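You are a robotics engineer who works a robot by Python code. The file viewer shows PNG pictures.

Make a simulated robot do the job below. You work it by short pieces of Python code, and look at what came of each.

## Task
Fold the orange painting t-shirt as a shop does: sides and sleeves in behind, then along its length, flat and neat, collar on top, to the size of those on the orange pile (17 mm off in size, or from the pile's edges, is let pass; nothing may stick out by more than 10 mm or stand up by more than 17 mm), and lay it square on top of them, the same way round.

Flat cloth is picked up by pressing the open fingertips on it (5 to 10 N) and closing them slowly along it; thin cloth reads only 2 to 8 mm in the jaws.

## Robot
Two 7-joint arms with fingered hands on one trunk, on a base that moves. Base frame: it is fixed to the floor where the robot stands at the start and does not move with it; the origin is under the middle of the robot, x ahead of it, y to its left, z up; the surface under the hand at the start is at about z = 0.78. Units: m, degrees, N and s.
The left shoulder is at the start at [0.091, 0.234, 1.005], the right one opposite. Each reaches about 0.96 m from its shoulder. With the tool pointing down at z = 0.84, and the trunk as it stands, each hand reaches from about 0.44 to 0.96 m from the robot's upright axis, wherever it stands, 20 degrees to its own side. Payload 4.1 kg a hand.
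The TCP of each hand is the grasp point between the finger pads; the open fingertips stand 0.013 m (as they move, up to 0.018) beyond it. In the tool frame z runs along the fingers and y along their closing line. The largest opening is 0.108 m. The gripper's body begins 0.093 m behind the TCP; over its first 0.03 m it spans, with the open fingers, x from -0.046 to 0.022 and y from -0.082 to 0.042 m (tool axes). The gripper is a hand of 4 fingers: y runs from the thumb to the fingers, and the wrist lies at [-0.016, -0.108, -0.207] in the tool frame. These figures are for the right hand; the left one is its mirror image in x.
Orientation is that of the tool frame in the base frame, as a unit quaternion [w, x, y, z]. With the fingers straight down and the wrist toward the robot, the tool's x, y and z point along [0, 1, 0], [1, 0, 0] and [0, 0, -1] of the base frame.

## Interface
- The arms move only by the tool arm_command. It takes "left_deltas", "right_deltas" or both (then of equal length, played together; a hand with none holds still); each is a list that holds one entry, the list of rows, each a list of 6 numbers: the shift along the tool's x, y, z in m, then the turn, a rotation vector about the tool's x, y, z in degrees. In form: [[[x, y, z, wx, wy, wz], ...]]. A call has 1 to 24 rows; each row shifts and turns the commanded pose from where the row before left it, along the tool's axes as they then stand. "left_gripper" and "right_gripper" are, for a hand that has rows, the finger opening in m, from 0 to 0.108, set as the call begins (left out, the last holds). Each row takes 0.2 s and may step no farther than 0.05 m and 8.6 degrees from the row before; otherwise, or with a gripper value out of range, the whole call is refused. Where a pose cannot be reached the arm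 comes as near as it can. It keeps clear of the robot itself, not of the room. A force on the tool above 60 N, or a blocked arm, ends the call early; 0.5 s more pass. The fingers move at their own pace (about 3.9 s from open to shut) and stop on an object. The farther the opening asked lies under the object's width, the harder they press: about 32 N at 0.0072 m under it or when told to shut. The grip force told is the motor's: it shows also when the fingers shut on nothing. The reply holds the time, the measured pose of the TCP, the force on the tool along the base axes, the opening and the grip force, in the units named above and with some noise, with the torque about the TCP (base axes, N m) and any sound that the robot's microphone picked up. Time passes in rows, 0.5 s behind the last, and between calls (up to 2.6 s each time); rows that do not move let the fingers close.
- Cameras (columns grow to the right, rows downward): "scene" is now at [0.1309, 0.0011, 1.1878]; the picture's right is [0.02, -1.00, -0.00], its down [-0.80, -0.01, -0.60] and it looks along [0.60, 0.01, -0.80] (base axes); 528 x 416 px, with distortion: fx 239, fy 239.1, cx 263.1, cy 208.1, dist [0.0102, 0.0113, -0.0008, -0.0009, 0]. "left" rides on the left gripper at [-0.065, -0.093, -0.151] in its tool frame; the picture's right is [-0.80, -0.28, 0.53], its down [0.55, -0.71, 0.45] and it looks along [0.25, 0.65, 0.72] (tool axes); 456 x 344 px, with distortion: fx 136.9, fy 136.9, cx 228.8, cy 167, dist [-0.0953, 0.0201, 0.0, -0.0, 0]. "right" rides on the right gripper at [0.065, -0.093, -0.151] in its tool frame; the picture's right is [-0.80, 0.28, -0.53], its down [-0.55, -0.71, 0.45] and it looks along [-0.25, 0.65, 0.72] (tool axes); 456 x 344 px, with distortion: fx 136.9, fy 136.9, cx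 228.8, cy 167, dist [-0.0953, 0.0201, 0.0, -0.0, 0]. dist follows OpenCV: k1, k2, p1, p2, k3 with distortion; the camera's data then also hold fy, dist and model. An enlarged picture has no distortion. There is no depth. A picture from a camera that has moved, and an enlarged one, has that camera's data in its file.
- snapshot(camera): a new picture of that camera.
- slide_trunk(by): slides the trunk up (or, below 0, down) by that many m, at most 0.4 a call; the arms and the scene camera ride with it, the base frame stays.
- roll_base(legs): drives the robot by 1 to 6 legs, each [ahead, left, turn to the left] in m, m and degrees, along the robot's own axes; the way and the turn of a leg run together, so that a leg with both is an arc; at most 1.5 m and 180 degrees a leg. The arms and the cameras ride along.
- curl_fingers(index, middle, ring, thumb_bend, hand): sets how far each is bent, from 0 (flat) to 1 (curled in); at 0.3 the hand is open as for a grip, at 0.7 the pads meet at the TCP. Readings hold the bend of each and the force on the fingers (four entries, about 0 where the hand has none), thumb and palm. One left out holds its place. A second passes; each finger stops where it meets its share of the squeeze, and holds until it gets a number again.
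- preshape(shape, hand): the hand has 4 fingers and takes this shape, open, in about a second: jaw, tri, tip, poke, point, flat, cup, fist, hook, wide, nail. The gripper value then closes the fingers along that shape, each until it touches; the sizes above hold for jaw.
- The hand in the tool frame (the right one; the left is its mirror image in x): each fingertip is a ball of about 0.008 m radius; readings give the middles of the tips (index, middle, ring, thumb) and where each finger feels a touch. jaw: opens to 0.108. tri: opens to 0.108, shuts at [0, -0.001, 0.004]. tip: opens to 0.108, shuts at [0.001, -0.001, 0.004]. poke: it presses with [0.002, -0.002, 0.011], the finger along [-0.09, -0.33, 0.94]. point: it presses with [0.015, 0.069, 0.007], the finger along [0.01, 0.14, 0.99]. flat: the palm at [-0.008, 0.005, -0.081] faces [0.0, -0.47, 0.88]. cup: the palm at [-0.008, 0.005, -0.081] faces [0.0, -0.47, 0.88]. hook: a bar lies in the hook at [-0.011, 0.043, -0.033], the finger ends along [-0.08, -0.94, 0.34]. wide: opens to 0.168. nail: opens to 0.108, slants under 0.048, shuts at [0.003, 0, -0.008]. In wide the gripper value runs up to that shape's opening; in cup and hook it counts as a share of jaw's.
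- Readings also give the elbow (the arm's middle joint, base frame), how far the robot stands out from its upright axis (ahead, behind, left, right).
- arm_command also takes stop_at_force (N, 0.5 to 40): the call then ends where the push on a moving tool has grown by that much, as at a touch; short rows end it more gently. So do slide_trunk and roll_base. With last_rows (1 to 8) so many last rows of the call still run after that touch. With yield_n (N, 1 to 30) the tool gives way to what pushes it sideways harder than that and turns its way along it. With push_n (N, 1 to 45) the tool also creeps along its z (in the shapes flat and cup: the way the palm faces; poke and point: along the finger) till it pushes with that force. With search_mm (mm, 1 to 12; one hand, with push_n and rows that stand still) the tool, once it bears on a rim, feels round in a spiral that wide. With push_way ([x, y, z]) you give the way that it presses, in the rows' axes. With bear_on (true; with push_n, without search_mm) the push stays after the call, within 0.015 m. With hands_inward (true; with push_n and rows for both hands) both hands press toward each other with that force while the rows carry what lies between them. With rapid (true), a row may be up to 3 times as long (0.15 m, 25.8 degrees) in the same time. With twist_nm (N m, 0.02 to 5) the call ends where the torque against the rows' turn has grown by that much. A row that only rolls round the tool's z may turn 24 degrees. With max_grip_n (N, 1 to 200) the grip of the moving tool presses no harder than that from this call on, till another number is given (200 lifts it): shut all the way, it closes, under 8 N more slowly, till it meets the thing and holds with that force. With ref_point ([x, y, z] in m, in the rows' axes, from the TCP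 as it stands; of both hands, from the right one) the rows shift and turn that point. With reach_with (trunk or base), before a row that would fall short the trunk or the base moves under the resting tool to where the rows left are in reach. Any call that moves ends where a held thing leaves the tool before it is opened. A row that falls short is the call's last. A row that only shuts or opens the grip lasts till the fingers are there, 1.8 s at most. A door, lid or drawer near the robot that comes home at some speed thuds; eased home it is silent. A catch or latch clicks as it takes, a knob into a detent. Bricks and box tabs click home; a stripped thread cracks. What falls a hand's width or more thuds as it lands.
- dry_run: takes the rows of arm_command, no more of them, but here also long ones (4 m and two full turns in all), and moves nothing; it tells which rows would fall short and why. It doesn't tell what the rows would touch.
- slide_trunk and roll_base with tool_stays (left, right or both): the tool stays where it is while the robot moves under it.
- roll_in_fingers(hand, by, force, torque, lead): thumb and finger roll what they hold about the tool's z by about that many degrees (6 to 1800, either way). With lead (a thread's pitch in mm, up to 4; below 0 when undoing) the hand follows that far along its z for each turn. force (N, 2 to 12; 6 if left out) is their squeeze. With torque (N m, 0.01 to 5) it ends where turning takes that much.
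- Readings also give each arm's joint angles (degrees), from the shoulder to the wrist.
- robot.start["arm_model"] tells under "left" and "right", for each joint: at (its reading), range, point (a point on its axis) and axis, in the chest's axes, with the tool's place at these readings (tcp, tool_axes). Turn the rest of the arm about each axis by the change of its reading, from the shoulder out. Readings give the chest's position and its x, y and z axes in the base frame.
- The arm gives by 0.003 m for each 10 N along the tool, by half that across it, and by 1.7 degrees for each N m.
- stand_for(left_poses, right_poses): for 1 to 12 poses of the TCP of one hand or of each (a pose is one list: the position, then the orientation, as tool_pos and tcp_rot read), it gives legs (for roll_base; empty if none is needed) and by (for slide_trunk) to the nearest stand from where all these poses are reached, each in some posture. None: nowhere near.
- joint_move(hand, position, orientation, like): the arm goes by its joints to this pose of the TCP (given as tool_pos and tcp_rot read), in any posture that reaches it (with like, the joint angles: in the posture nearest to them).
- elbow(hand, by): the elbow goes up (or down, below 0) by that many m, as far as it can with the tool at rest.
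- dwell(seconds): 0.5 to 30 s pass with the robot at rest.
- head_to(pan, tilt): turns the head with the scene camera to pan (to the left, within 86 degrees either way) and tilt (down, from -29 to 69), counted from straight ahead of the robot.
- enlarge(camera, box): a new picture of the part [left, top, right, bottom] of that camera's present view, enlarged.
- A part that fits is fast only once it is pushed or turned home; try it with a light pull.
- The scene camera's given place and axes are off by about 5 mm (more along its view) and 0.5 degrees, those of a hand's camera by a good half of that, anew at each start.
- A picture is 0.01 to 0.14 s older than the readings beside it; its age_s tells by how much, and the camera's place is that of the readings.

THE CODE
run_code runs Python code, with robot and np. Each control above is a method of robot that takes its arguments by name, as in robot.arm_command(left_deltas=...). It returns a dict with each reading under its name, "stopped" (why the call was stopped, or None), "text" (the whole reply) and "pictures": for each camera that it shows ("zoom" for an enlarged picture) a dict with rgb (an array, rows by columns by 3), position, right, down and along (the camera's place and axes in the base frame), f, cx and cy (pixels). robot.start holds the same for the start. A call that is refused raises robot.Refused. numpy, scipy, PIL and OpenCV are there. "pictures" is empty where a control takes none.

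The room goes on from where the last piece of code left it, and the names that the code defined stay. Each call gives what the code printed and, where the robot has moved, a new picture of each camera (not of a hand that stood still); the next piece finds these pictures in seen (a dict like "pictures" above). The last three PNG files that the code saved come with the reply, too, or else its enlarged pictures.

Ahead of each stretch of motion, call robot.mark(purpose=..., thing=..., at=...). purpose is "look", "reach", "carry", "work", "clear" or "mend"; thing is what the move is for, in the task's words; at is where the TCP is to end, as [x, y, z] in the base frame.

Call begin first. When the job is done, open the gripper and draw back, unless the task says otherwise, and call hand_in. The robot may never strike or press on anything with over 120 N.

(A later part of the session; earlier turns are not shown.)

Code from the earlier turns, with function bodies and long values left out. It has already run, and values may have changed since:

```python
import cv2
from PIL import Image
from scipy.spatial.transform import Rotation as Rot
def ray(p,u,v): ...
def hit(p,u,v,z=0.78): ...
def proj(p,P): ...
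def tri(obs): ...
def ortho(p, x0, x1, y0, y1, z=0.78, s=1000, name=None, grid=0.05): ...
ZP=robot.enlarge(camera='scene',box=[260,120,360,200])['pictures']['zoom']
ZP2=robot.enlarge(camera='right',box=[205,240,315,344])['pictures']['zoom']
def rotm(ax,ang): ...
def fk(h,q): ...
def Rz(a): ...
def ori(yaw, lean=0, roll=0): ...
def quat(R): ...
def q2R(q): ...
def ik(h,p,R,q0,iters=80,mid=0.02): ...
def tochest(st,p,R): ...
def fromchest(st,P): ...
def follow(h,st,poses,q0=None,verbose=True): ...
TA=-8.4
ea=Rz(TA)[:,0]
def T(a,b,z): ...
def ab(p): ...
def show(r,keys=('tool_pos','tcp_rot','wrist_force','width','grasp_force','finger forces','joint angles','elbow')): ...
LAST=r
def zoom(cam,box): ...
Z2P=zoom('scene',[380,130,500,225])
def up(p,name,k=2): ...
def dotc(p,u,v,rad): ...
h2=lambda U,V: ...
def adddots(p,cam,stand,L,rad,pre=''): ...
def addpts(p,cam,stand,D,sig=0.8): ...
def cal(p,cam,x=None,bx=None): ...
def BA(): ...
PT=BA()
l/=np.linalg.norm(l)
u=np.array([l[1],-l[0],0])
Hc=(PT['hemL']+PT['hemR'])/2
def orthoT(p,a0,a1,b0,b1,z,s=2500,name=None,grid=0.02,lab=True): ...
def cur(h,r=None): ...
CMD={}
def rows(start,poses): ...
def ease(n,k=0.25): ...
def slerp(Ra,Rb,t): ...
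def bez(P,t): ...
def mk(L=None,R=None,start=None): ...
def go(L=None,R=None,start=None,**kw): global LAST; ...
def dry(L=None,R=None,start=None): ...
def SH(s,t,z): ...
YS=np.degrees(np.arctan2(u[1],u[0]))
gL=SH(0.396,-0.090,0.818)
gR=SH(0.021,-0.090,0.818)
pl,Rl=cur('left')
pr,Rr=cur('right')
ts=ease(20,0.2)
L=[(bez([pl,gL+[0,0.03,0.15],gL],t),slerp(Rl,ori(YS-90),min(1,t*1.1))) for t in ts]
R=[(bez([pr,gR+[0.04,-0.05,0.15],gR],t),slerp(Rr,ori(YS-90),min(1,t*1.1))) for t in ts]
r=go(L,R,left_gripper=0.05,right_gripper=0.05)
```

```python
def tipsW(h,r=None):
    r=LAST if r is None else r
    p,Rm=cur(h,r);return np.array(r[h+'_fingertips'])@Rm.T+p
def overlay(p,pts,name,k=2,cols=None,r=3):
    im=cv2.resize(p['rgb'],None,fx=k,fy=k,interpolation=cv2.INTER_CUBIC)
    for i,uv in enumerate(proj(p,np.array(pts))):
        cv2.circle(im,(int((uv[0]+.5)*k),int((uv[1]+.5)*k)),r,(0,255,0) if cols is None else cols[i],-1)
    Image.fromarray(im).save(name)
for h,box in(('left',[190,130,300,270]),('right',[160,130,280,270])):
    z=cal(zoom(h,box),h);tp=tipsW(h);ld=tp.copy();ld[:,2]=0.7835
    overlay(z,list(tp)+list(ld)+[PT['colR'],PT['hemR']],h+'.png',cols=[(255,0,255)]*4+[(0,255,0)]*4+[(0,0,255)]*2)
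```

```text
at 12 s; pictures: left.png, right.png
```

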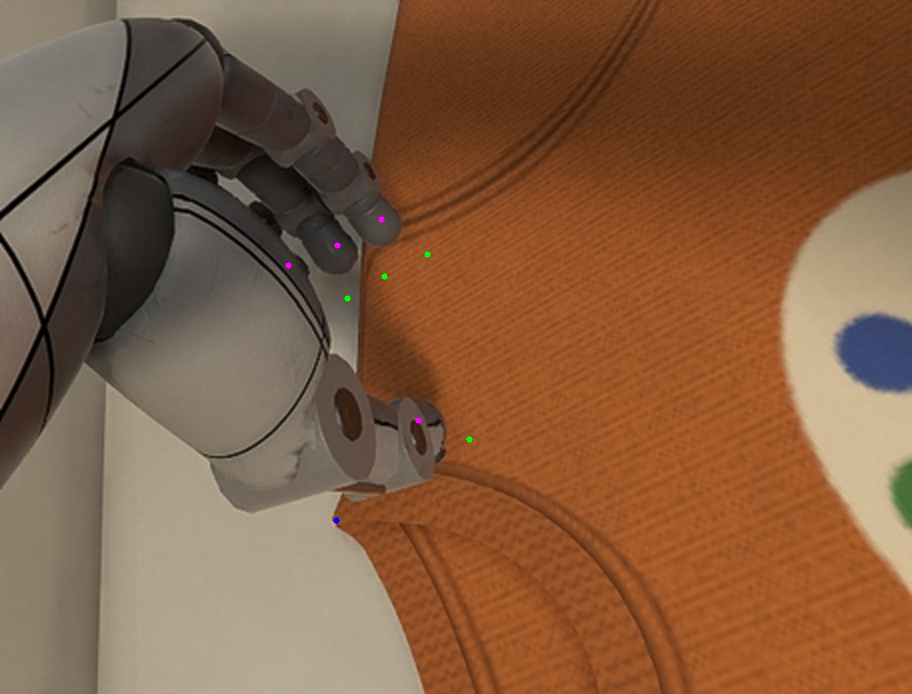

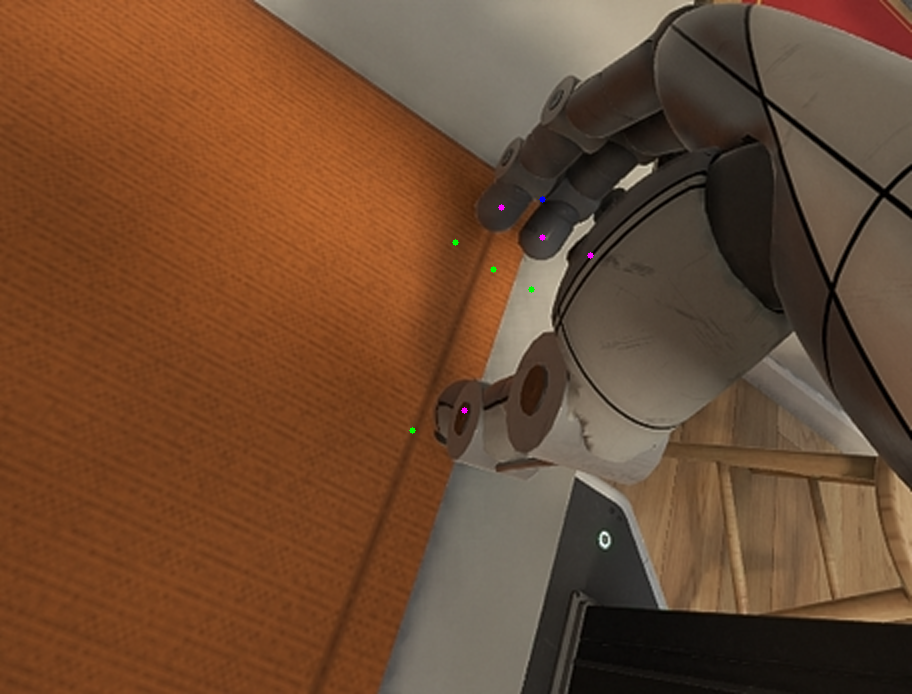

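```python
def line(h,p2,R2,n,k=0.3,start=None):
    p,Rm=cur(h) if start is None else start
    return [(p+(np.array(p2)-p)*t,slerp(Rm,R2,t)) for t in ease(n,k)]
gL[2]=gR[2]=0.7975
robot.mark(purpose='reach',thing='orange painting t-shirt',at=gR.tolist())
r=go(line('left',gL,ori(YS-90,-0.8),4),line('right',gR,ori(YS-90,-0.8),4))
Z6=[[0.]*6]
r=robot.arm_command(left_deltas=[Z6*6],right_deltas=[Z6*6],push_n=7);LAST=r;show(r)
print(tipsW('left'),tipsW('right'))
```

```text
t 12.8 stopped None base [-0.1198, 0.012, -8.5] chest [-0.1126, 0.0086, 1.0685]
left {'tool_pos': [0.6578, -0.107, 0.7979], 'tcp_rot': [0.008, 0.999, -0.041, 0.001], 'wrist_force': [-2.9, 1.1, -3.1], 'width': 0.049, 'grasp_force': 0.1, 'finger forces': [0.0, 0.0, 0.0, 0.0, 0.1, 0.1], 'joint angles': [75.4, 16.8, -44.3, 45.0, 89.6, -74.6, -53.2], 'elbow': [0.378, 0.171, 1.0049]}
right {'tool_pos': [0.2833, -0.0742, 0.7973], 'tcp_rot': [0.01, 0.999, -0.042, -0.002], 'wrist_force': [-4.0, -0.8, -0.1], 'width': 0.0502, 'grasp_force': 0.1, 'finger forces': [0.0, 0.0, 0.0, 0.0, 0.0, 0.0], 'joint angles': [104.2, 19.0, -102.9, 103.7, -77.8, 95.7, 5.5], 'elbow': [0.314, -0.244, 1.172]}
  >> left joints allow a turn about the tool's z of: [0.0, -120.0]
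  >> right joints allow a turn about the tool's z of: [200.0, -250.0]
left off mm [ 0.4 -0.4  0.4] deg [-0.1 -0.1  0.1]
right off mm [-0.4  0.8 -0.2] deg [-0.3  0.2  0. ]
t 14.4 stopped None base [-0.1198, 0.012, -8.5] chest [-0.1146, 0.0085, 1.0685]
left {'tool_pos': [0.6576, -0.1074, 0.7937], 'tcp_rot': [0.006, 0.999, -0.041, 0.002], 'wrist_force': [-3.8, 1.1, 5.6], 'width': 0.049, 'grasp_force': 0.1, 'finger forces': [0.1, 0.0, 0.0, 0.0, 0.0, 0.0], 'joint angles': [75.3, 16.2, -44.3, 43.8, 89.2, -74.3, -54.0], 'elbow': [0.377, 0.168, 1.004]}
right {'tool_pos': [0.283, -0.0745, 0.7952], 'tcp_rot': [0.007, 0.999, -0.042, -0.002], 'wrist_force': [-4.6, -0.7, 6.4], 'width': 0.0493, 'grasp_force': 0.1, 'finger forces': [0.0, 0.1, 0.0, 0.0, 0.1, 0.0], 'joint angles': [103.9, 19.1, -103.0, 103.5, -78.2, 95.4, 5.3], 'elbow': [0.315, -0.246, 1.17]}
  >> left joints allow a turn about the tool's z of: [0.0, -120.0]
  >> right joints allow a turn about the tool's z of: [200.0, -250.0]
[[ 0.6465 -0.1388  0.7903]
 [ 0.6651 -0.1409  0.7897]
 [ 0.682  -0.1428  0.7945]
 [ 0.6628 -0.0754  0.7903]] [[ 0.2893 -0.1081  0.7922]
 [ 0.2708 -0.1059  0.7915]
 [ 0.2534 -0.1061  0.7956]
 [ 0.283  -0.0417  0.7916]]
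at 15 s; pictures: scene, right, left
```

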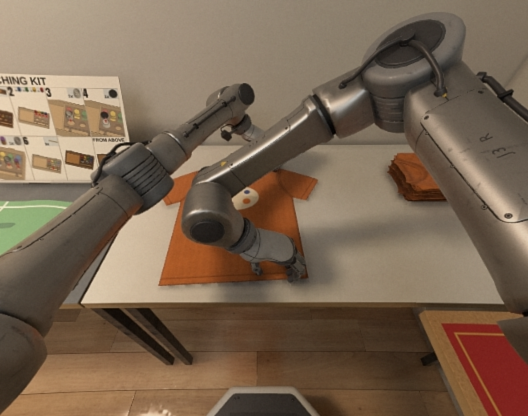

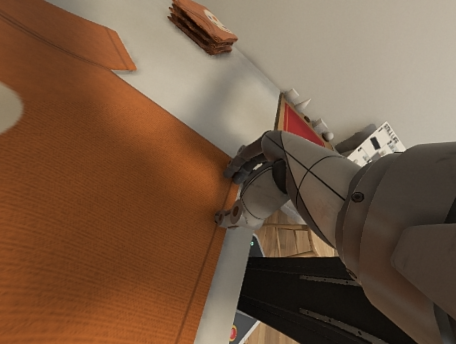

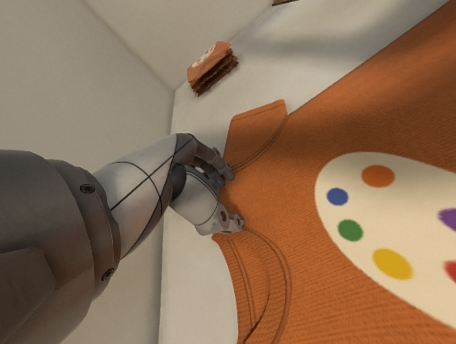

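```python
robot.mark(purpose='work',thing='orange painting t-shirt',at=gR.tolist())
r=robot.arm_command(left_deltas=[Z6*11],right_deltas=[Z6*11],left_gripper=0.0,right_gripper=0.0,push_n=7);LAST=r;show(r)
print(r['left_fingertips'],r['right_fingertips'])
for h,box in(('left',[180,120,310,270]),('right',[150,120,280,270])):
    up(zoom(h,box),h+'.png')
up(zoom('scene',[220,220,330,300]),'a.png')
```

```text
t 19.8 stopped None base [-0.1198, 0.012, -8.5] chest [-0.1145, 0.0087, 1.0685]
left {'tool_pos': [0.6579, -0.1072, 0.794], 'tcp_rot': [0.006, 0.999, -0.042, 0.002], 'wrist_force': [-2.1, -0.4, 7.1], 'width': 0.0, 'grasp_force': 32.0, 'finger forces': [0.0, 0.0, 0.0, 0.0, 0.0, 0.0], 'joint angles': [75.4, 16.1, -44.1, 43.5, 89.2, -74.5, -54.3], 'elbow': [0.377, 0.167, 1.005]}
right {'tool_pos': [0.2831, -0.0742, 0.7961], 'tcp_rot': [0.009, 0.999, -0.042, -0.001], 'wrist_force': [-2.9, -0.4, 6.7], 'width': 0.0, 'grasp_force': 32.6, 'finger forces': [0.0, 0.0, 0.1, 0.0, 0.1, 0.0], 'joint angles': [104.0, 18.9, -103.0, 103.5, -78.1, 95.7, 5.5], 'elbow': [0.315, -0.244, 1.171]}
  >> left joints allow a turn about the tool's z of: [0.0, -120.0]
  >> right joints allow a turn about the tool's z of: [200.0, -250.0]
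[[-0.0084, 0.003, 0.0043], [0.0142, 0.0022, 0.0033], [0.0266, -0.0005, -0.0004], [0.0002, -0.012, 0.0045]] [[0.0093, 0.0035, 0.0047], [-0.0136, 0.001, 0.0026], [-0.0279, -0.0023, 0.0], [0.0013, -0.0086, 0.0033]]
at 20 s; pictures: scene, right, left, left.png, right.png, a.png
```

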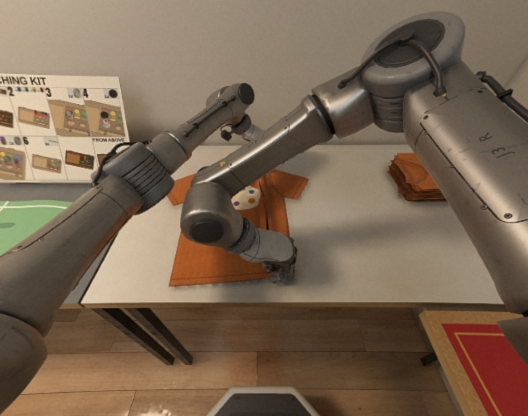

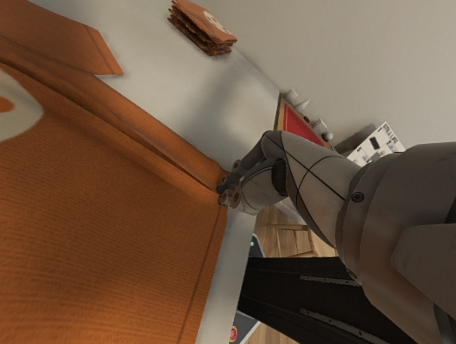

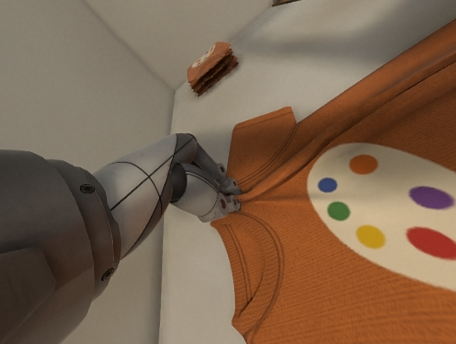

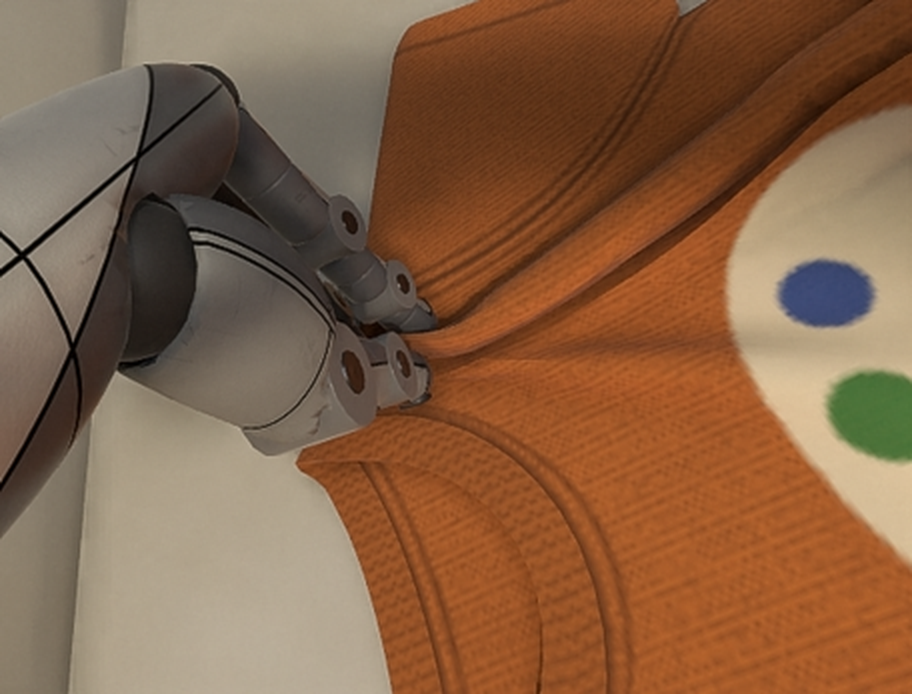

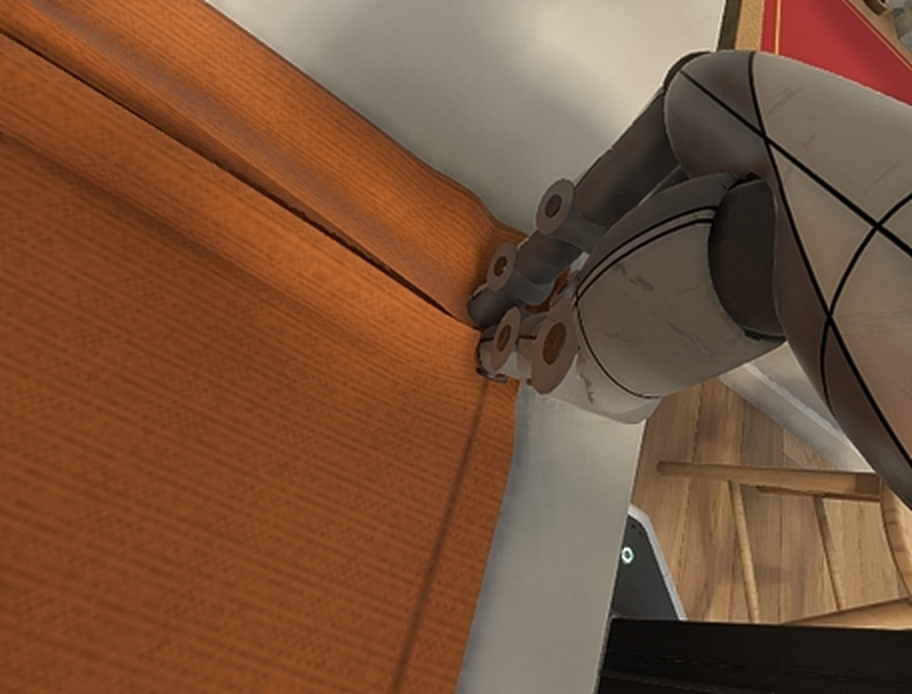

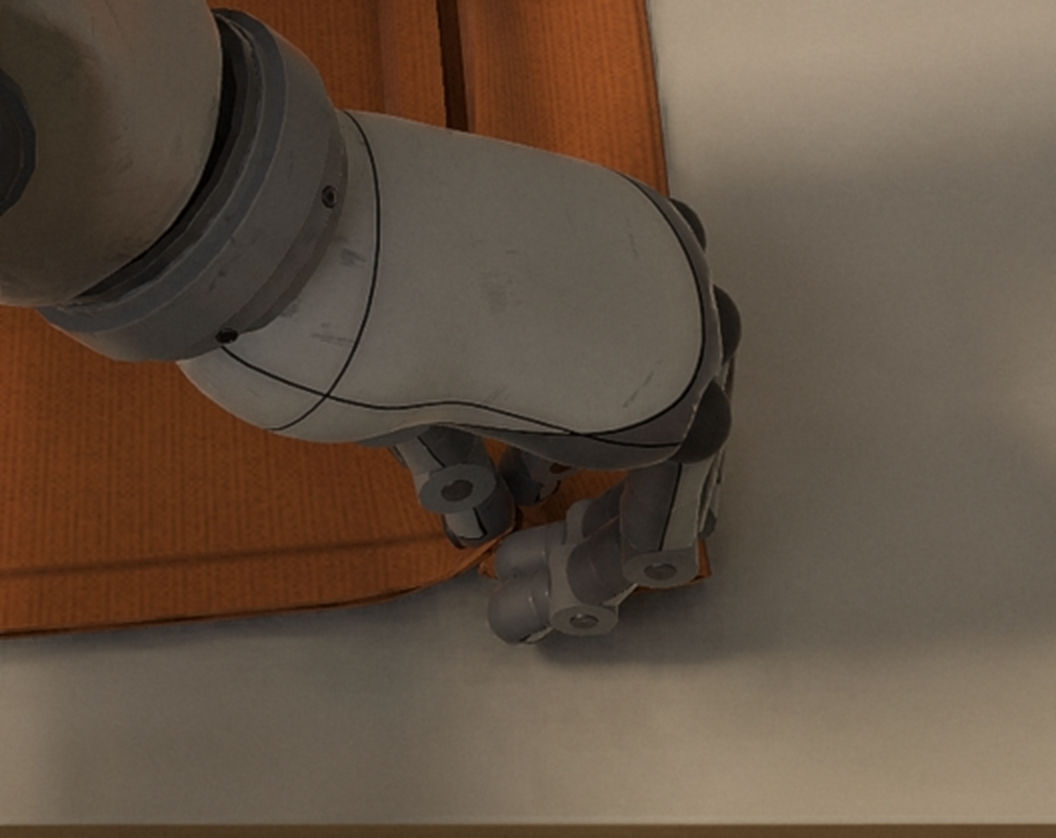

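```python
A_L=SH(0.3975,-0.055,0.895);A_R=SH(0.0195,-0.055,0.895)
ts=ease(10,0.3)
pl,Rl=cur('left');pr,Rr=cur('right')
L=[(bez([pl,pl+[0,0,0.04],A_L],t),slerp(Rl,ori(YS-90),t)) for t in ts]
R=[(bez([pr,pr+[0,0,0.04],A_R],t),slerp(Rr,ori(YS-90),t)) for t in ts]
robot.mark(purpose='work',thing='orange painting t-shirt',at=A_R.tolist())
r=go(L,R)
for h,box in(('left',[150,90,400,300]),('right',[50,90,300,300])):
    up(zoom(h,box),h+'.png')
up(zoom('scene',[160,170,330,300]),'a.png')
```

```text
t 22.3 stopped None base [-0.1198, 0.012, -8.5] chest [-0.1127, 0.0086, 1.0685]
left {'tool_pos': [0.6616, -0.071, 0.8895], 'tcp_rot': [0.002, 0.999, -0.042, -0.004], 'wrist_force': [-3.0, -0.2, -6.2], 'width': 0.0, 'grasp_force': 32.2, 'finger forces': [0.0, 0.1, 0.0, 0.0, 0.0, 0.0], 'joint angles': [78.9, 23.1, -40.8, 51.5, 91.2, -82.7, -48.0], 'elbow': [0.388, 0.204, 1.044]}
right {'tool_pos': [0.286, -0.0407, 0.8927], 'tcp_rot': [0.0, 0.999, -0.042, -0.002], 'wrist_force': [-2.9, -0.9, 0.0], 'width': 0.0, 'grasp_force': 31.9, 'finger forces': [0.0, 0.0, 0.1, 0.0, 0.0, 0.0], 'joint angles': [115.1, 20.7, -98.5, 102.0, -67.4, 98.7, 1.1], 'elbow': [0.291, -0.229, 1.248]}
  >> left joints allow a turn about the tool's z of: [10.0, -140.0]
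  >> right joints allow a turn about the tool's z of: [230.0, -150.0]
left off mm [-0.3  0.8 -5.5] deg [-0.2  0.5  0. ]
right off mm [ 0.8 -0.7 -2.3] deg [0.  0.2 0. ]
at 23 s; pictures: scene, right, left, left.png, right.png, a.png
```

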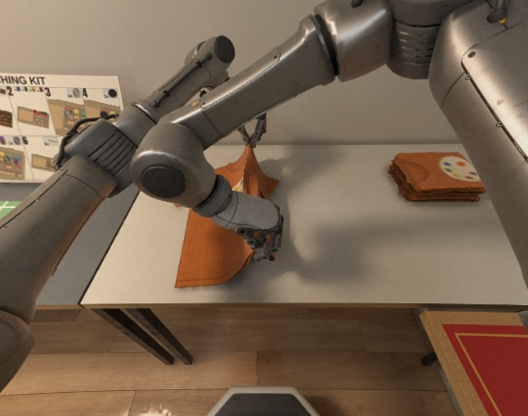

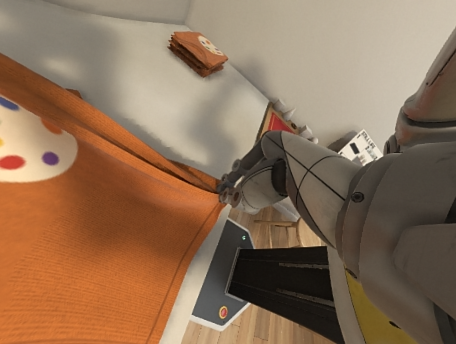

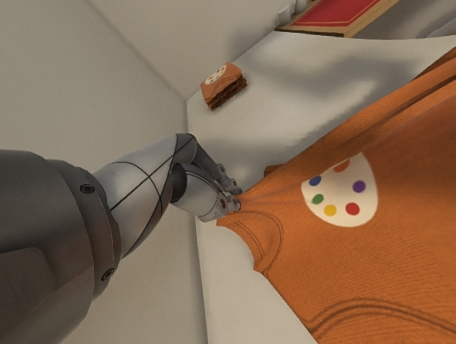

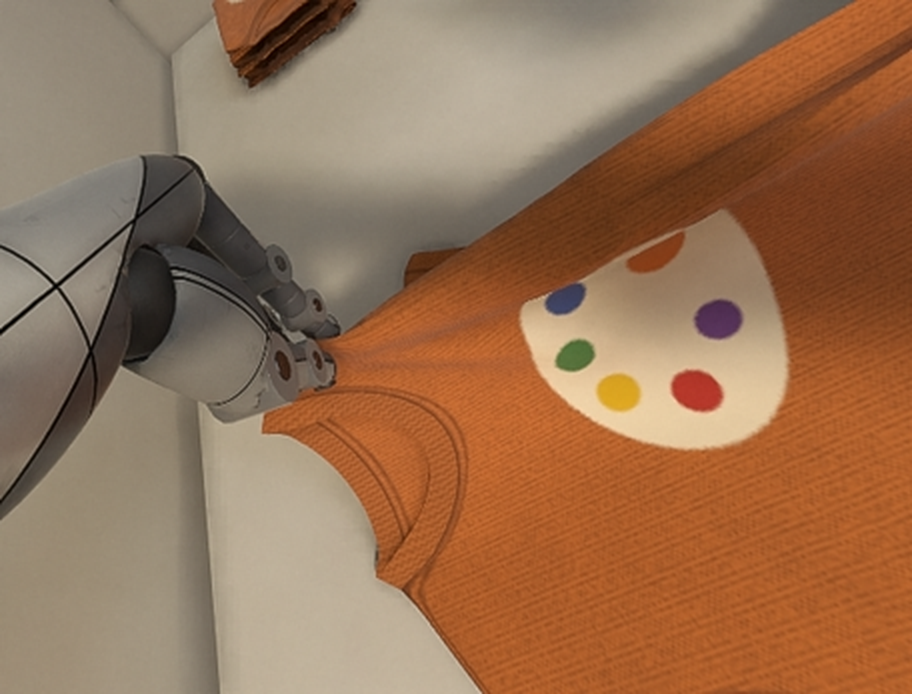

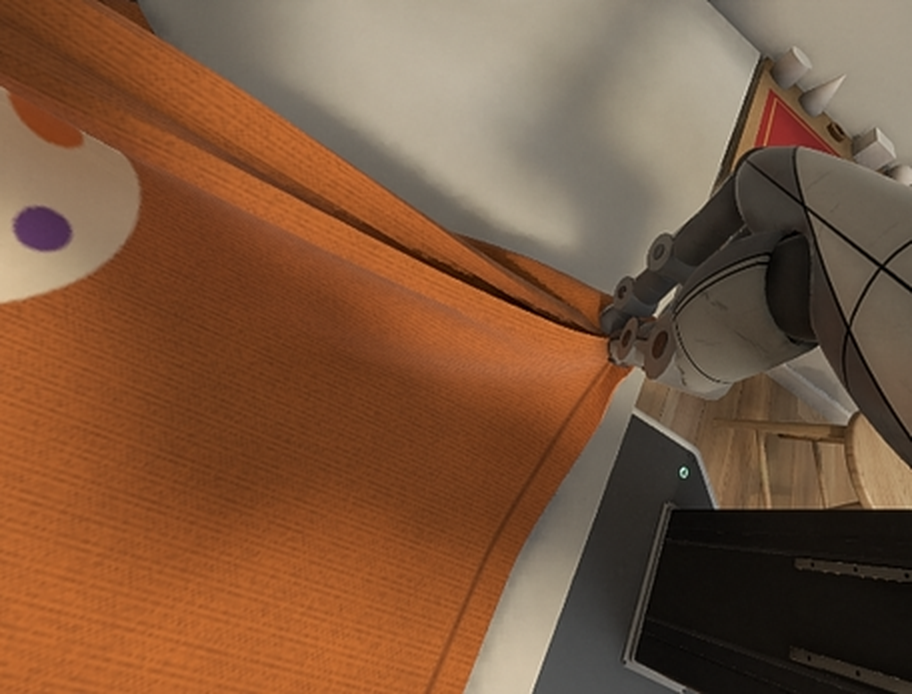

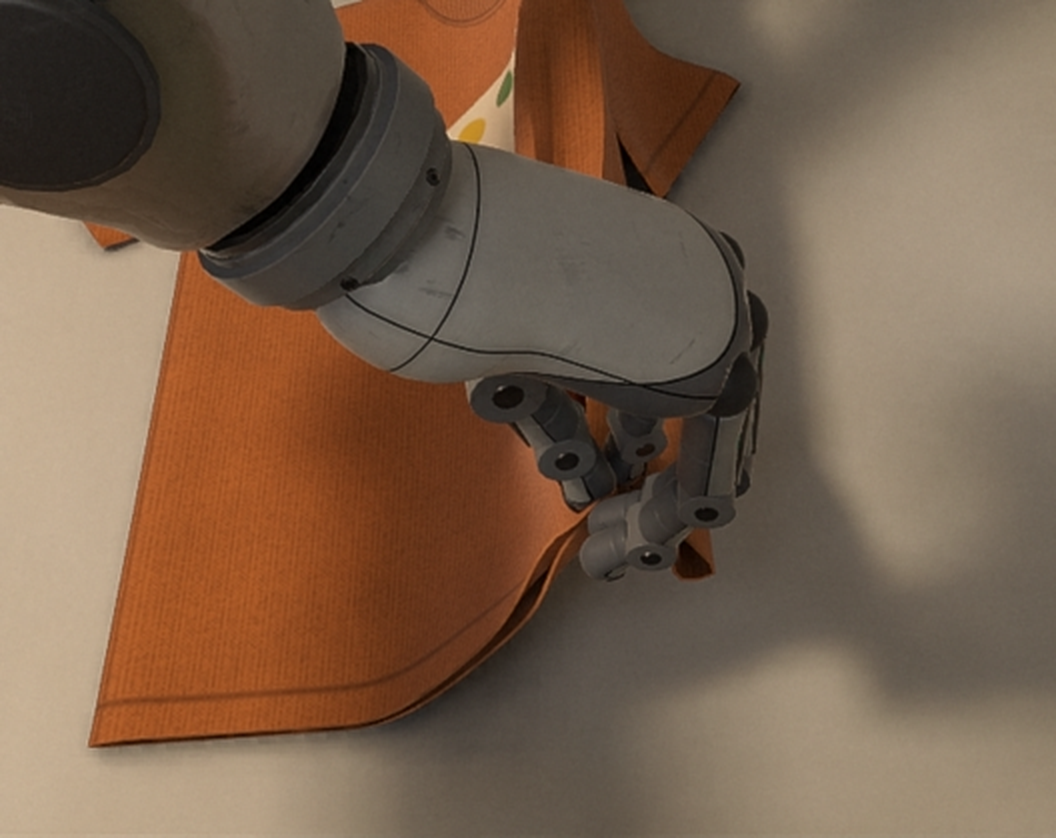

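```python
up(zoom('right',[170,155,250,225]),'right.png')
up(zoom('left',[215,160,295,225]),'left.png')
up(zoom('scene',[215,120,295,215]),'a.png')
print(LAST['left_fingertips'],LAST['right_fingertips'])
```

```text
[[-0.0091, 0.0027, 0.0053], [0.0142, 0.0022, 0.0033], [0.0266, -0.0005, -0.0004], [0.0002, -0.012, 0.0045]] [[0.0099, 0.0043, 0.0047], [-0.0136, 0.001, 0.0026], [-0.0276, -0.0025, -0.0016], [0.001, -0.0064, 0.0031]]
at 23 s; pictures: right.png, left.png, a.png
```

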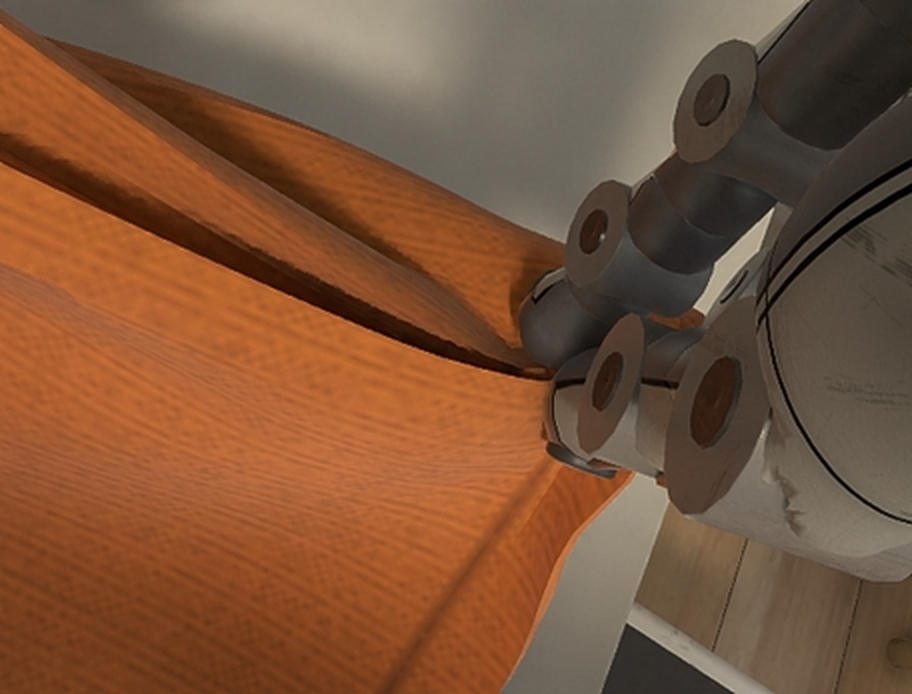

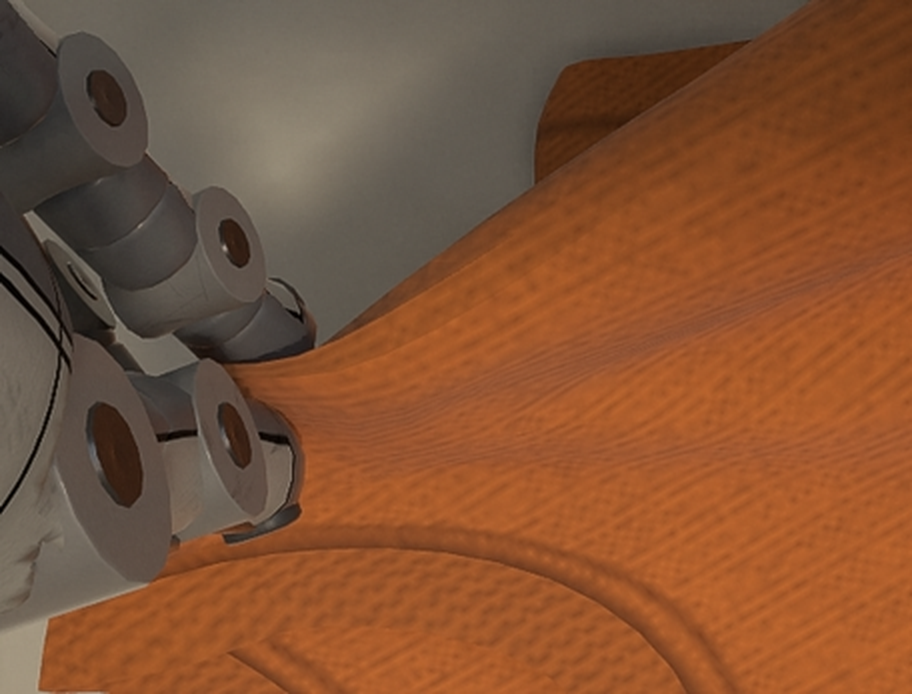

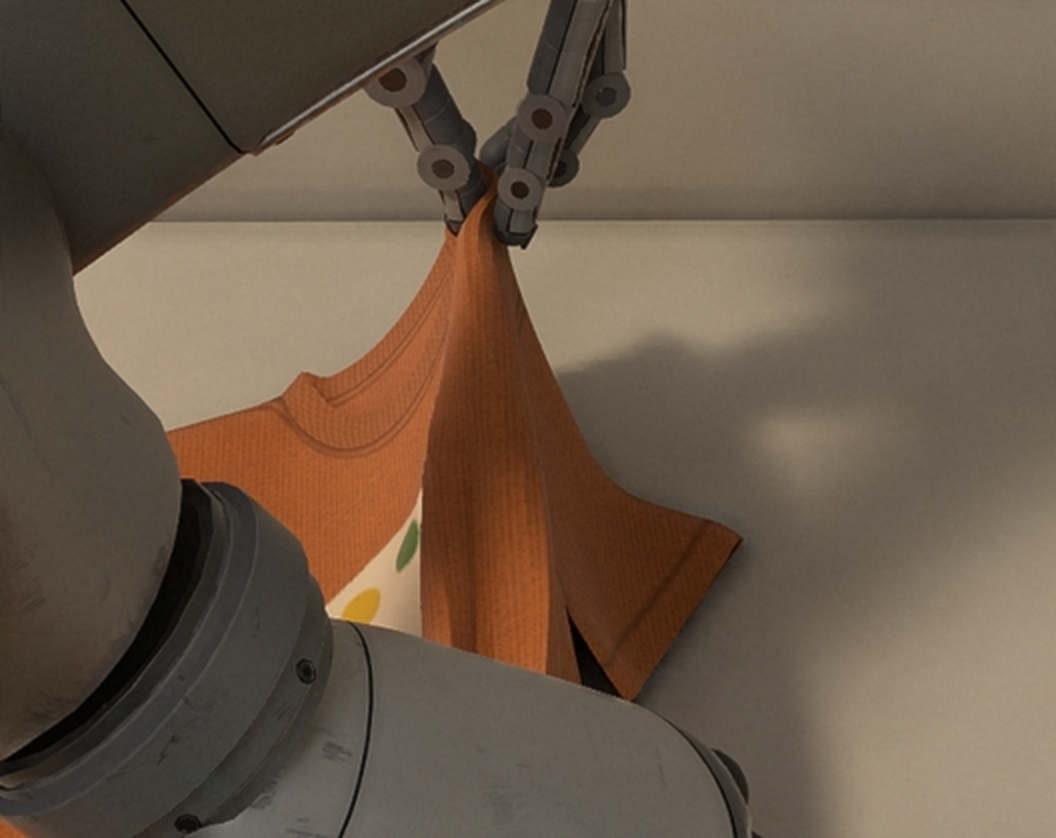

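```python
def pair(c,ang,half,lean=0,roll=0,yawoff=-90):
    d=Rz(ang)[:,0];c=np.array(c,float)
    return (c+half*d,ori(ang+yawoff,lean,roll)),(c-half*d,ori(ang+yawoff,lean,-roll))
pl,Rl=cur('left');pr,Rr=cur('right');HALF=np.linalg.norm((pl-pr)[:2])/2;print(HALF)
C0=(pl+pr)/2;BC=-0.05
def liftpose(t):
    c=bez([C0,C0+[0,0.06,0.2],C0+[-0.02,0.03,0.27],T(0.285,BC,1.14)],t)
    k=np.clip((t-0.3)/0.7,0,1);k=k*k*(3-2*k)*0.5+k*0.5
    return pair(c,YS+(TA+90-YS)*k,HALF,lean=12*k)
def laypose(t):
    a=np.interp(t,[0,0.5,1],[0.285,0.455,0.645]);z=np.interp(t,[0,0.5,1],[1.14,0.965,0.803])
    return pair(T(a,BC,z),TA+90,HALF,lean=12+18*t)
P=[liftpose(t) for t in np.linspace(0,1,13)[1:]]+[laypose(t) for t in np.linspace(0,1,11)[1:]]
def dryl(P):
    r=robot.dry_run(left_deltas=[rows(cur('left'),[p[0] for p in P])],right_deltas=[rows(cur('right'),[p[1] for p in P])]);print(r['text'])
dryl(P)
st=(-0.1198,0.012,-8.5,1.0685)
for i,h in enumerate(('left','right')): follow(h,st,[p[i] for p in P][1::2],np.array(LAST[h+'_joint angles']))
```

```text
0.1884100912902491
every row is in reach
left fingertips at the last pose, as now bent (base frame): [[0.658, 0.033, 0.797], [0.661, 0.056, 0.798], [0.663, 0.069, 0.803], [0.647, 0.044, 0.805]]
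right fingertips at the last pose, as now bent (base frame): [[0.605, -0.321, 0.798], [0.6, -0.344, 0.801], [0.598, -0.358, 0.806], [0.597, -0.328, 0.805]]
l [ 0.66 -0.05  0.98] err 0.000 [ 86.  27. -42.  51.  97. -87. -46.] elb [0.39 0.22 1.1 ] wr [0.68 0.06 1.19]
l [ 0.65 -0.03  1.05] err 0.000 [ 91.  31. -43.  53. 101. -90. -41.] elb [0.39 0.23 1.14] wr [0.67 0.07 1.26]
l [0.62 0.03 1.1 ] err 0.000 [ 92.  47. -50.  74. 102. -84. -14.] elb [0.37 0.33 1.17] wr [0.61 0.12 1.31]
l [0.55 0.08 1.13] err 0.000 [ 97.  64. -59. 100. 101. -81.  21.] elb [0.32 0.42 1.22] wr [0.5  0.16 1.35]
l [0.43 0.11 1.14] err 0.000 [108.  75. -65. 122. 104. -86.  59.] elb [0.25 0.46 1.27] wr [0.37 0.15 1.37]
l [0.3  0.1  1.14] err 0.000 [121.  76. -65. 139. 116. -91.  92.] elb [0.22 0.46 1.31] wr [0.24 0.12 1.37]
l [0.37 0.09 1.07] err 0.000 [111.  72. -73. 135. 104. -86.  88.] elb [0.26 0.45 1.28] wr [0.32 0.11 1.3 ]
l [0.44 0.08 1.  ] err 0.000 [101.  67. -78. 127.  94. -82.  82.] elb [0.3  0.43 1.23] wr [0.4  0.1  1.23]
l [0.51 0.06 0.93] err 0.000 [ 92.  59. -79. 113.  88. -80.  74.] elb [0.34 0.4  1.18] wr [0.49 0.08 1.17]
l [0.58 0.05 0.87] err 0.000 [ 85.  48. -78.  92.  85. -80.  62.] elb [0.37 0.35 1.12] wr [0.58 0.07 1.1 ]
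l [0.66 0.04 0.8 ] err 0.000 [ 80.  32. -71.  61.  81. -82.  44.] elb [0.39 0.26 1.05] wr [0.67 0.06 1.04]
r [ 0.28 -0.02  0.98] err 0.000 [ 128.   23. -101.   98.  -56.   99.   -8.] elb [ 0.24 -0.21  1.33] wr [0.27 0.09 1.19]
r [ 0.27 -0.02  1.05] err 0.000 [134.  26. -98.  97. -53. 105. -13.] elb [ 0.21 -0.22  1.37] wr [0.26 0.09 1.26]
r [ 0.26 -0.08  1.1 ] err 0.000 [137.  42. -94. 108. -60. 104. -31.] elb [ 0.17 -0.31  1.4 ] wr [0.21 0.01 1.31]
r [ 0.26 -0.16  1.13] err 0.000 [132.  62. -86. 117. -70. 103. -63.] elb [ 0.12 -0.43  1.37] wr [ 0.19 -0.11  1.35]
r [ 0.27 -0.23  1.14] err 0.000 [121.  77. -75. 117. -75.  99. -98.] elb [ 0.07 -0.52  1.31] wr [ 0.2  -0.22  1.37]
r [ 0.25 -0.28  1.14] err 0.000 [ 110.   87.  -64.  118.  -72.   97. -121.] elb [ 0.03 -0.56  1.26] wr [ 0.18 -0.28  1.37]
r [ 0.31 -0.29  1.07] err 0.000 [ 103.   83.  -71.  114.  -79.   89. -125.] elb [ 0.07 -0.56  1.24] wr [ 0.26 -0.3   1.3 ]
r [ 0.38 -0.3   1.  ] err 0.000 [  97.   76.  -78.  104.  -84.   82. -130.] elb [ 0.11 -0.55  1.22] wr [ 0.34 -0.31  1.23]
r [ 0.45 -0.31  0.93] err 0.000 [  91.   67.  -82.   90.  -85.   77. -138.] elb [ 0.17 -0.53  1.18] wr [ 0.43 -0.32  1.17]
r [ 0.53 -0.32  0.87] err 0.000 [  86.   55.  -84.   68.  -84.   75. -150.] elb [ 0.22 -0.48  1.14] wr [ 0.52 -0.33  1.1 ]
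r [ 0.6  -0.33  0.8 ] err 0.000 [  82.   38.  -83.   35.  -82.   76. -168.] elb [ 0.28 -0.4   1.08] wr [ 0.61 -0.35  1.04]
at 23 s; pictures: scene
```

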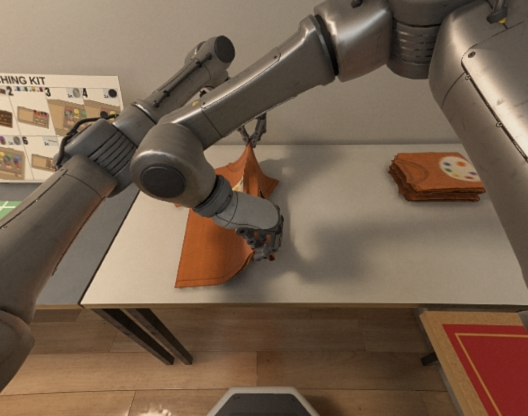

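```python
BC=-0.025
def resample(f,n,k=0.2):
    tt=np.linspace(0,1,201);P=[f(t) for t in tt]
    d=[0]+[max(np.linalg.norm(a[i][0]-b[i][0]) for i in(0,1)) for a,b in zip(P[:-1],P[1:])]
    s=np.cumsum(d);s/=s[-1]
    return [f(t) for t in np.interp(ease(n,k),s,tt)]
P=resample(liftpose,24,0.2)
robot.mark(purpose='work',thing='orange painting t-shirt',at=P[-1][1][0].tolist())
r=go([p[0] for p in P],[p[1] for p in P],start=CMD)
```

```text
t 28.6 stopped None base [-0.1198, 0.012, -8.5] chest [-0.1149, 0.008, 1.0692]
left {'tool_pos': [0.3076, 0.1219, 1.1349], 'tcp_rot': [-0.079, 0.755, 0.647, -0.072], 'wrist_force': [-0.9, 2.6, -1.1], 'width': 0.0, 'grasp_force': 32.8, 'finger forces': [0.1, 0.0, 0.0, 0.0, 0.0, 0.0], 'joint angles': [99.9, 75.3, -40.3, 140.0, 115.2, -103.0, 92.2], 'elbow': [0.257, 0.473, 1.245]}
right {'tool_pos': [0.2508, -0.2545, 1.137], 'tcp_rot': [-0.081, 0.754, 0.648, -0.067], 'wrist_force': [-1.7, 1.0, 0.1], 'width': 0.0, 'grasp_force': 31.9, 'finger forces': [0.1, 0.0, 0.0, 0.0, 0.1, 0.1], 'joint angles': [122.4, 85.5, -79.0, 119.6, -70.1, 90.9, -118.2], 'elbow': [0.031, -0.549, 1.295]}
  >> left joints allow a turn about the tool's z of: [160.0, -120.0]
  >> right joints allow a turn about the tool's z of: [310.0, -40.0]
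left off mm [ 1.8  1.9 -5.1] deg [-0.3  0.3 -0.4]
right off mm [ 0.  -1.7 -3. ] deg [ 0.2  0.  -0.3]
at 29 s; pictures: scene, right, left
```

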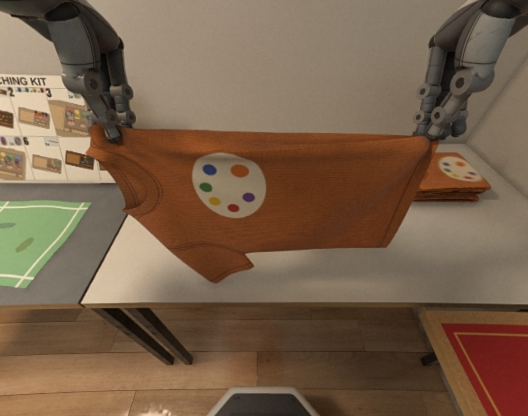

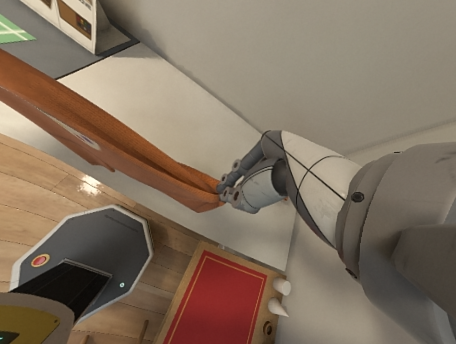

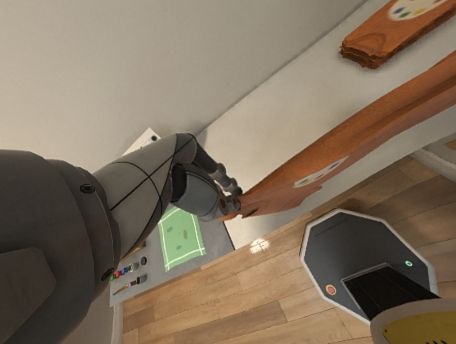

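```python
S3=dict(seen)
a=zoom('right',[0,30,260,240]);up(a,'right.png')
b=zoom('left',[200,40,456,240]);up(b,'left.png')
c=zoom('scene',[70,90,470,300]);up(c,'a.png',2.4)
```

```text
at 29 s; pictures: right.png, left.png, a.png
```

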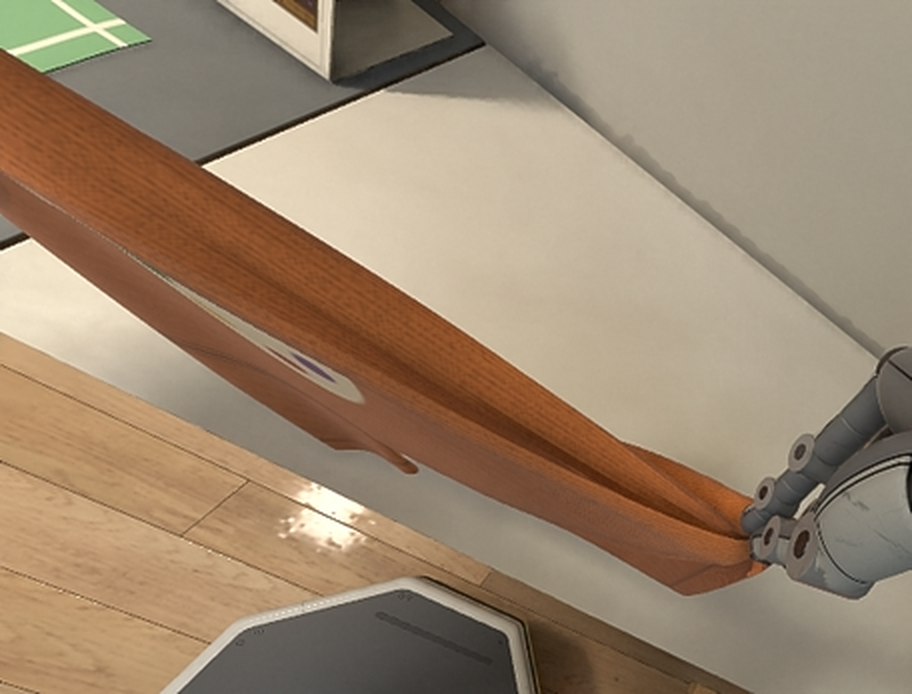

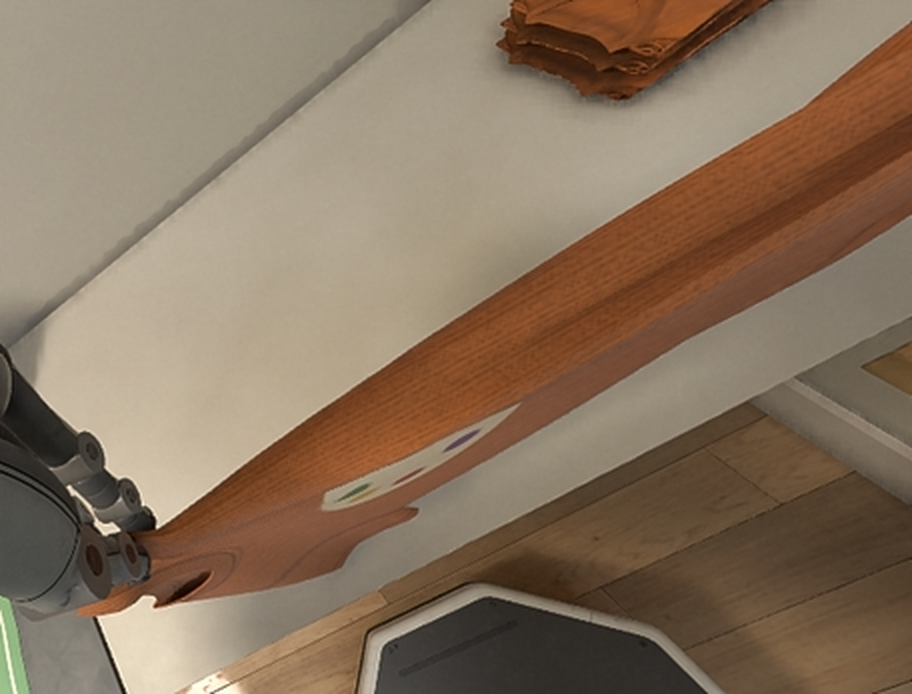

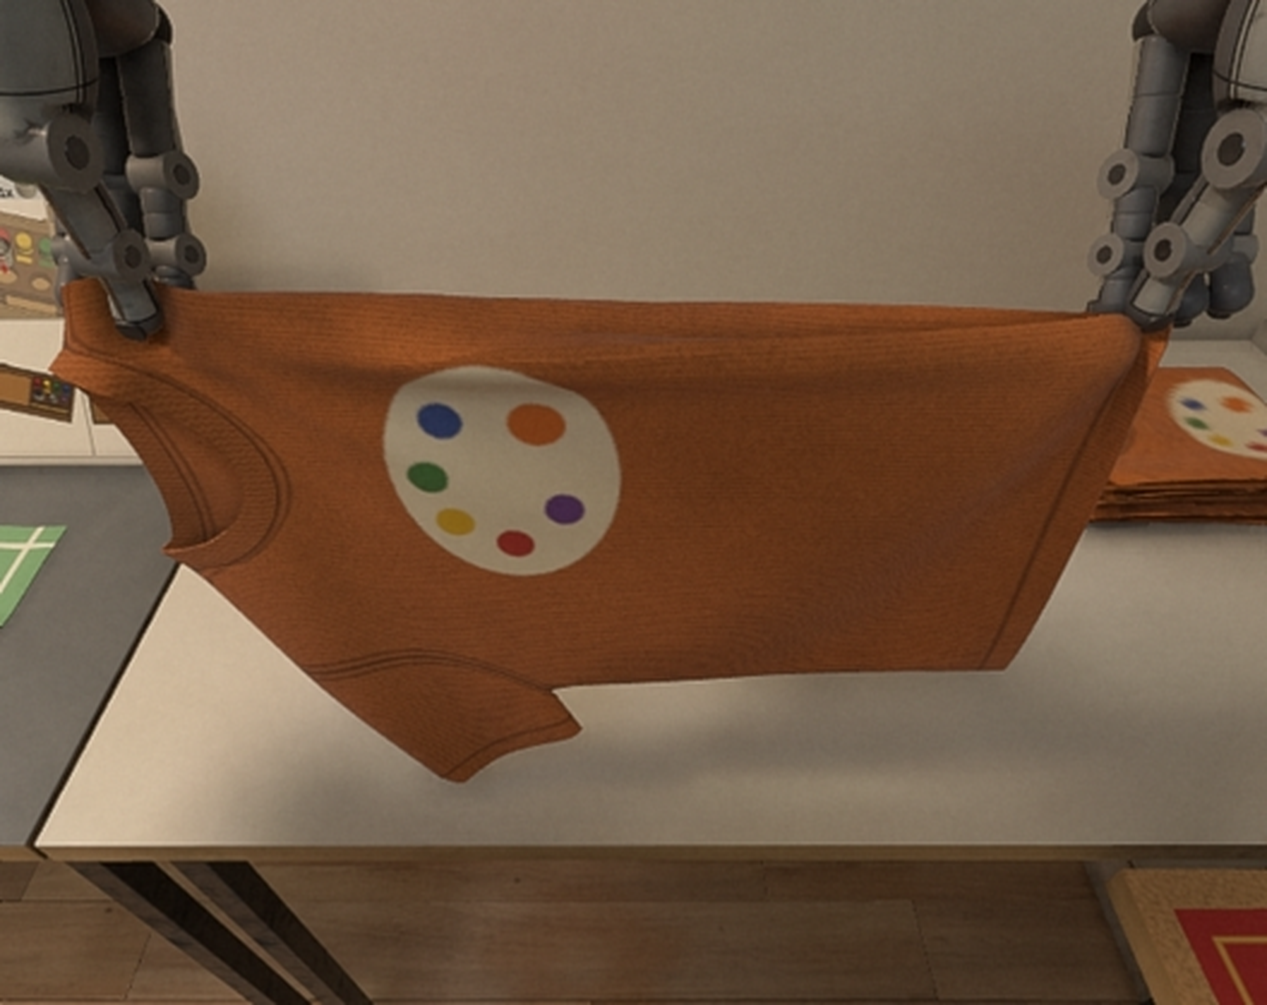

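```python
cc=cal(c,'scene');hk=lambda U,V,k:((U+.5)/k-.5,(V+.5)/k-.5)
def hita(p,u,v,a):
    d=ray(p,u,v);o=np.array(p['position']);return ab(o+d*(a-o@ea)/(d@ea))
for n,uv in dict(tip=(460,781),slo=(581,729),pit=(553,689),hem=(1004,669),colL=(164,551),colR=(51,367),green=(427,477),red=(515,543)).items(): print(n,hita(cc,*hk(*uv,2.4),0.28))
print(tri([(cc,*hk(581,729,2.4)),(cal(a,'right'),*h2(416,470)),(cal(b,'left'),*h2(416,513))]))
print(ab(tri([(cc,*hk(1004,669,2.4)),(cal(a,'right'),*h2(688,595))])[0]),ab(tri([(cc,*hk(460,781,2.4)),(cal(a,'right'),*h2(335,448)),(cal(b,'left'),*h2(343,566))])[0]))
print(LAST['time'],ab(cur('left')[0]),ab(cur('right')[0]))
```

```text
tip [0.28   0.1042 0.7511]
slo [0.28   0.0121 0.8264]
pit [0.28   0.0278 0.8746]
hem [ 0.28   -0.2423  0.8978]
colL [0.28   0.2167 0.9997]
colR [0.28   0.2156 1.1082]
green [0.28   0.0745 1.0494]
red [0.28   0.0385 1.0059]
(array([ 0.2615, -0.0267,  0.8543]), [0.0017308687910883988, 0.0020211116998787647, 0.003494151152497005])
[ 0.276  -0.2439  0.9011] [0.2523 0.0892 0.8078]
28.6 [0.2865 0.1655 1.1349] [ 0.2853 -0.2151  1.137 ]
at 29 s; pictures: none, as the robot has not moved
```

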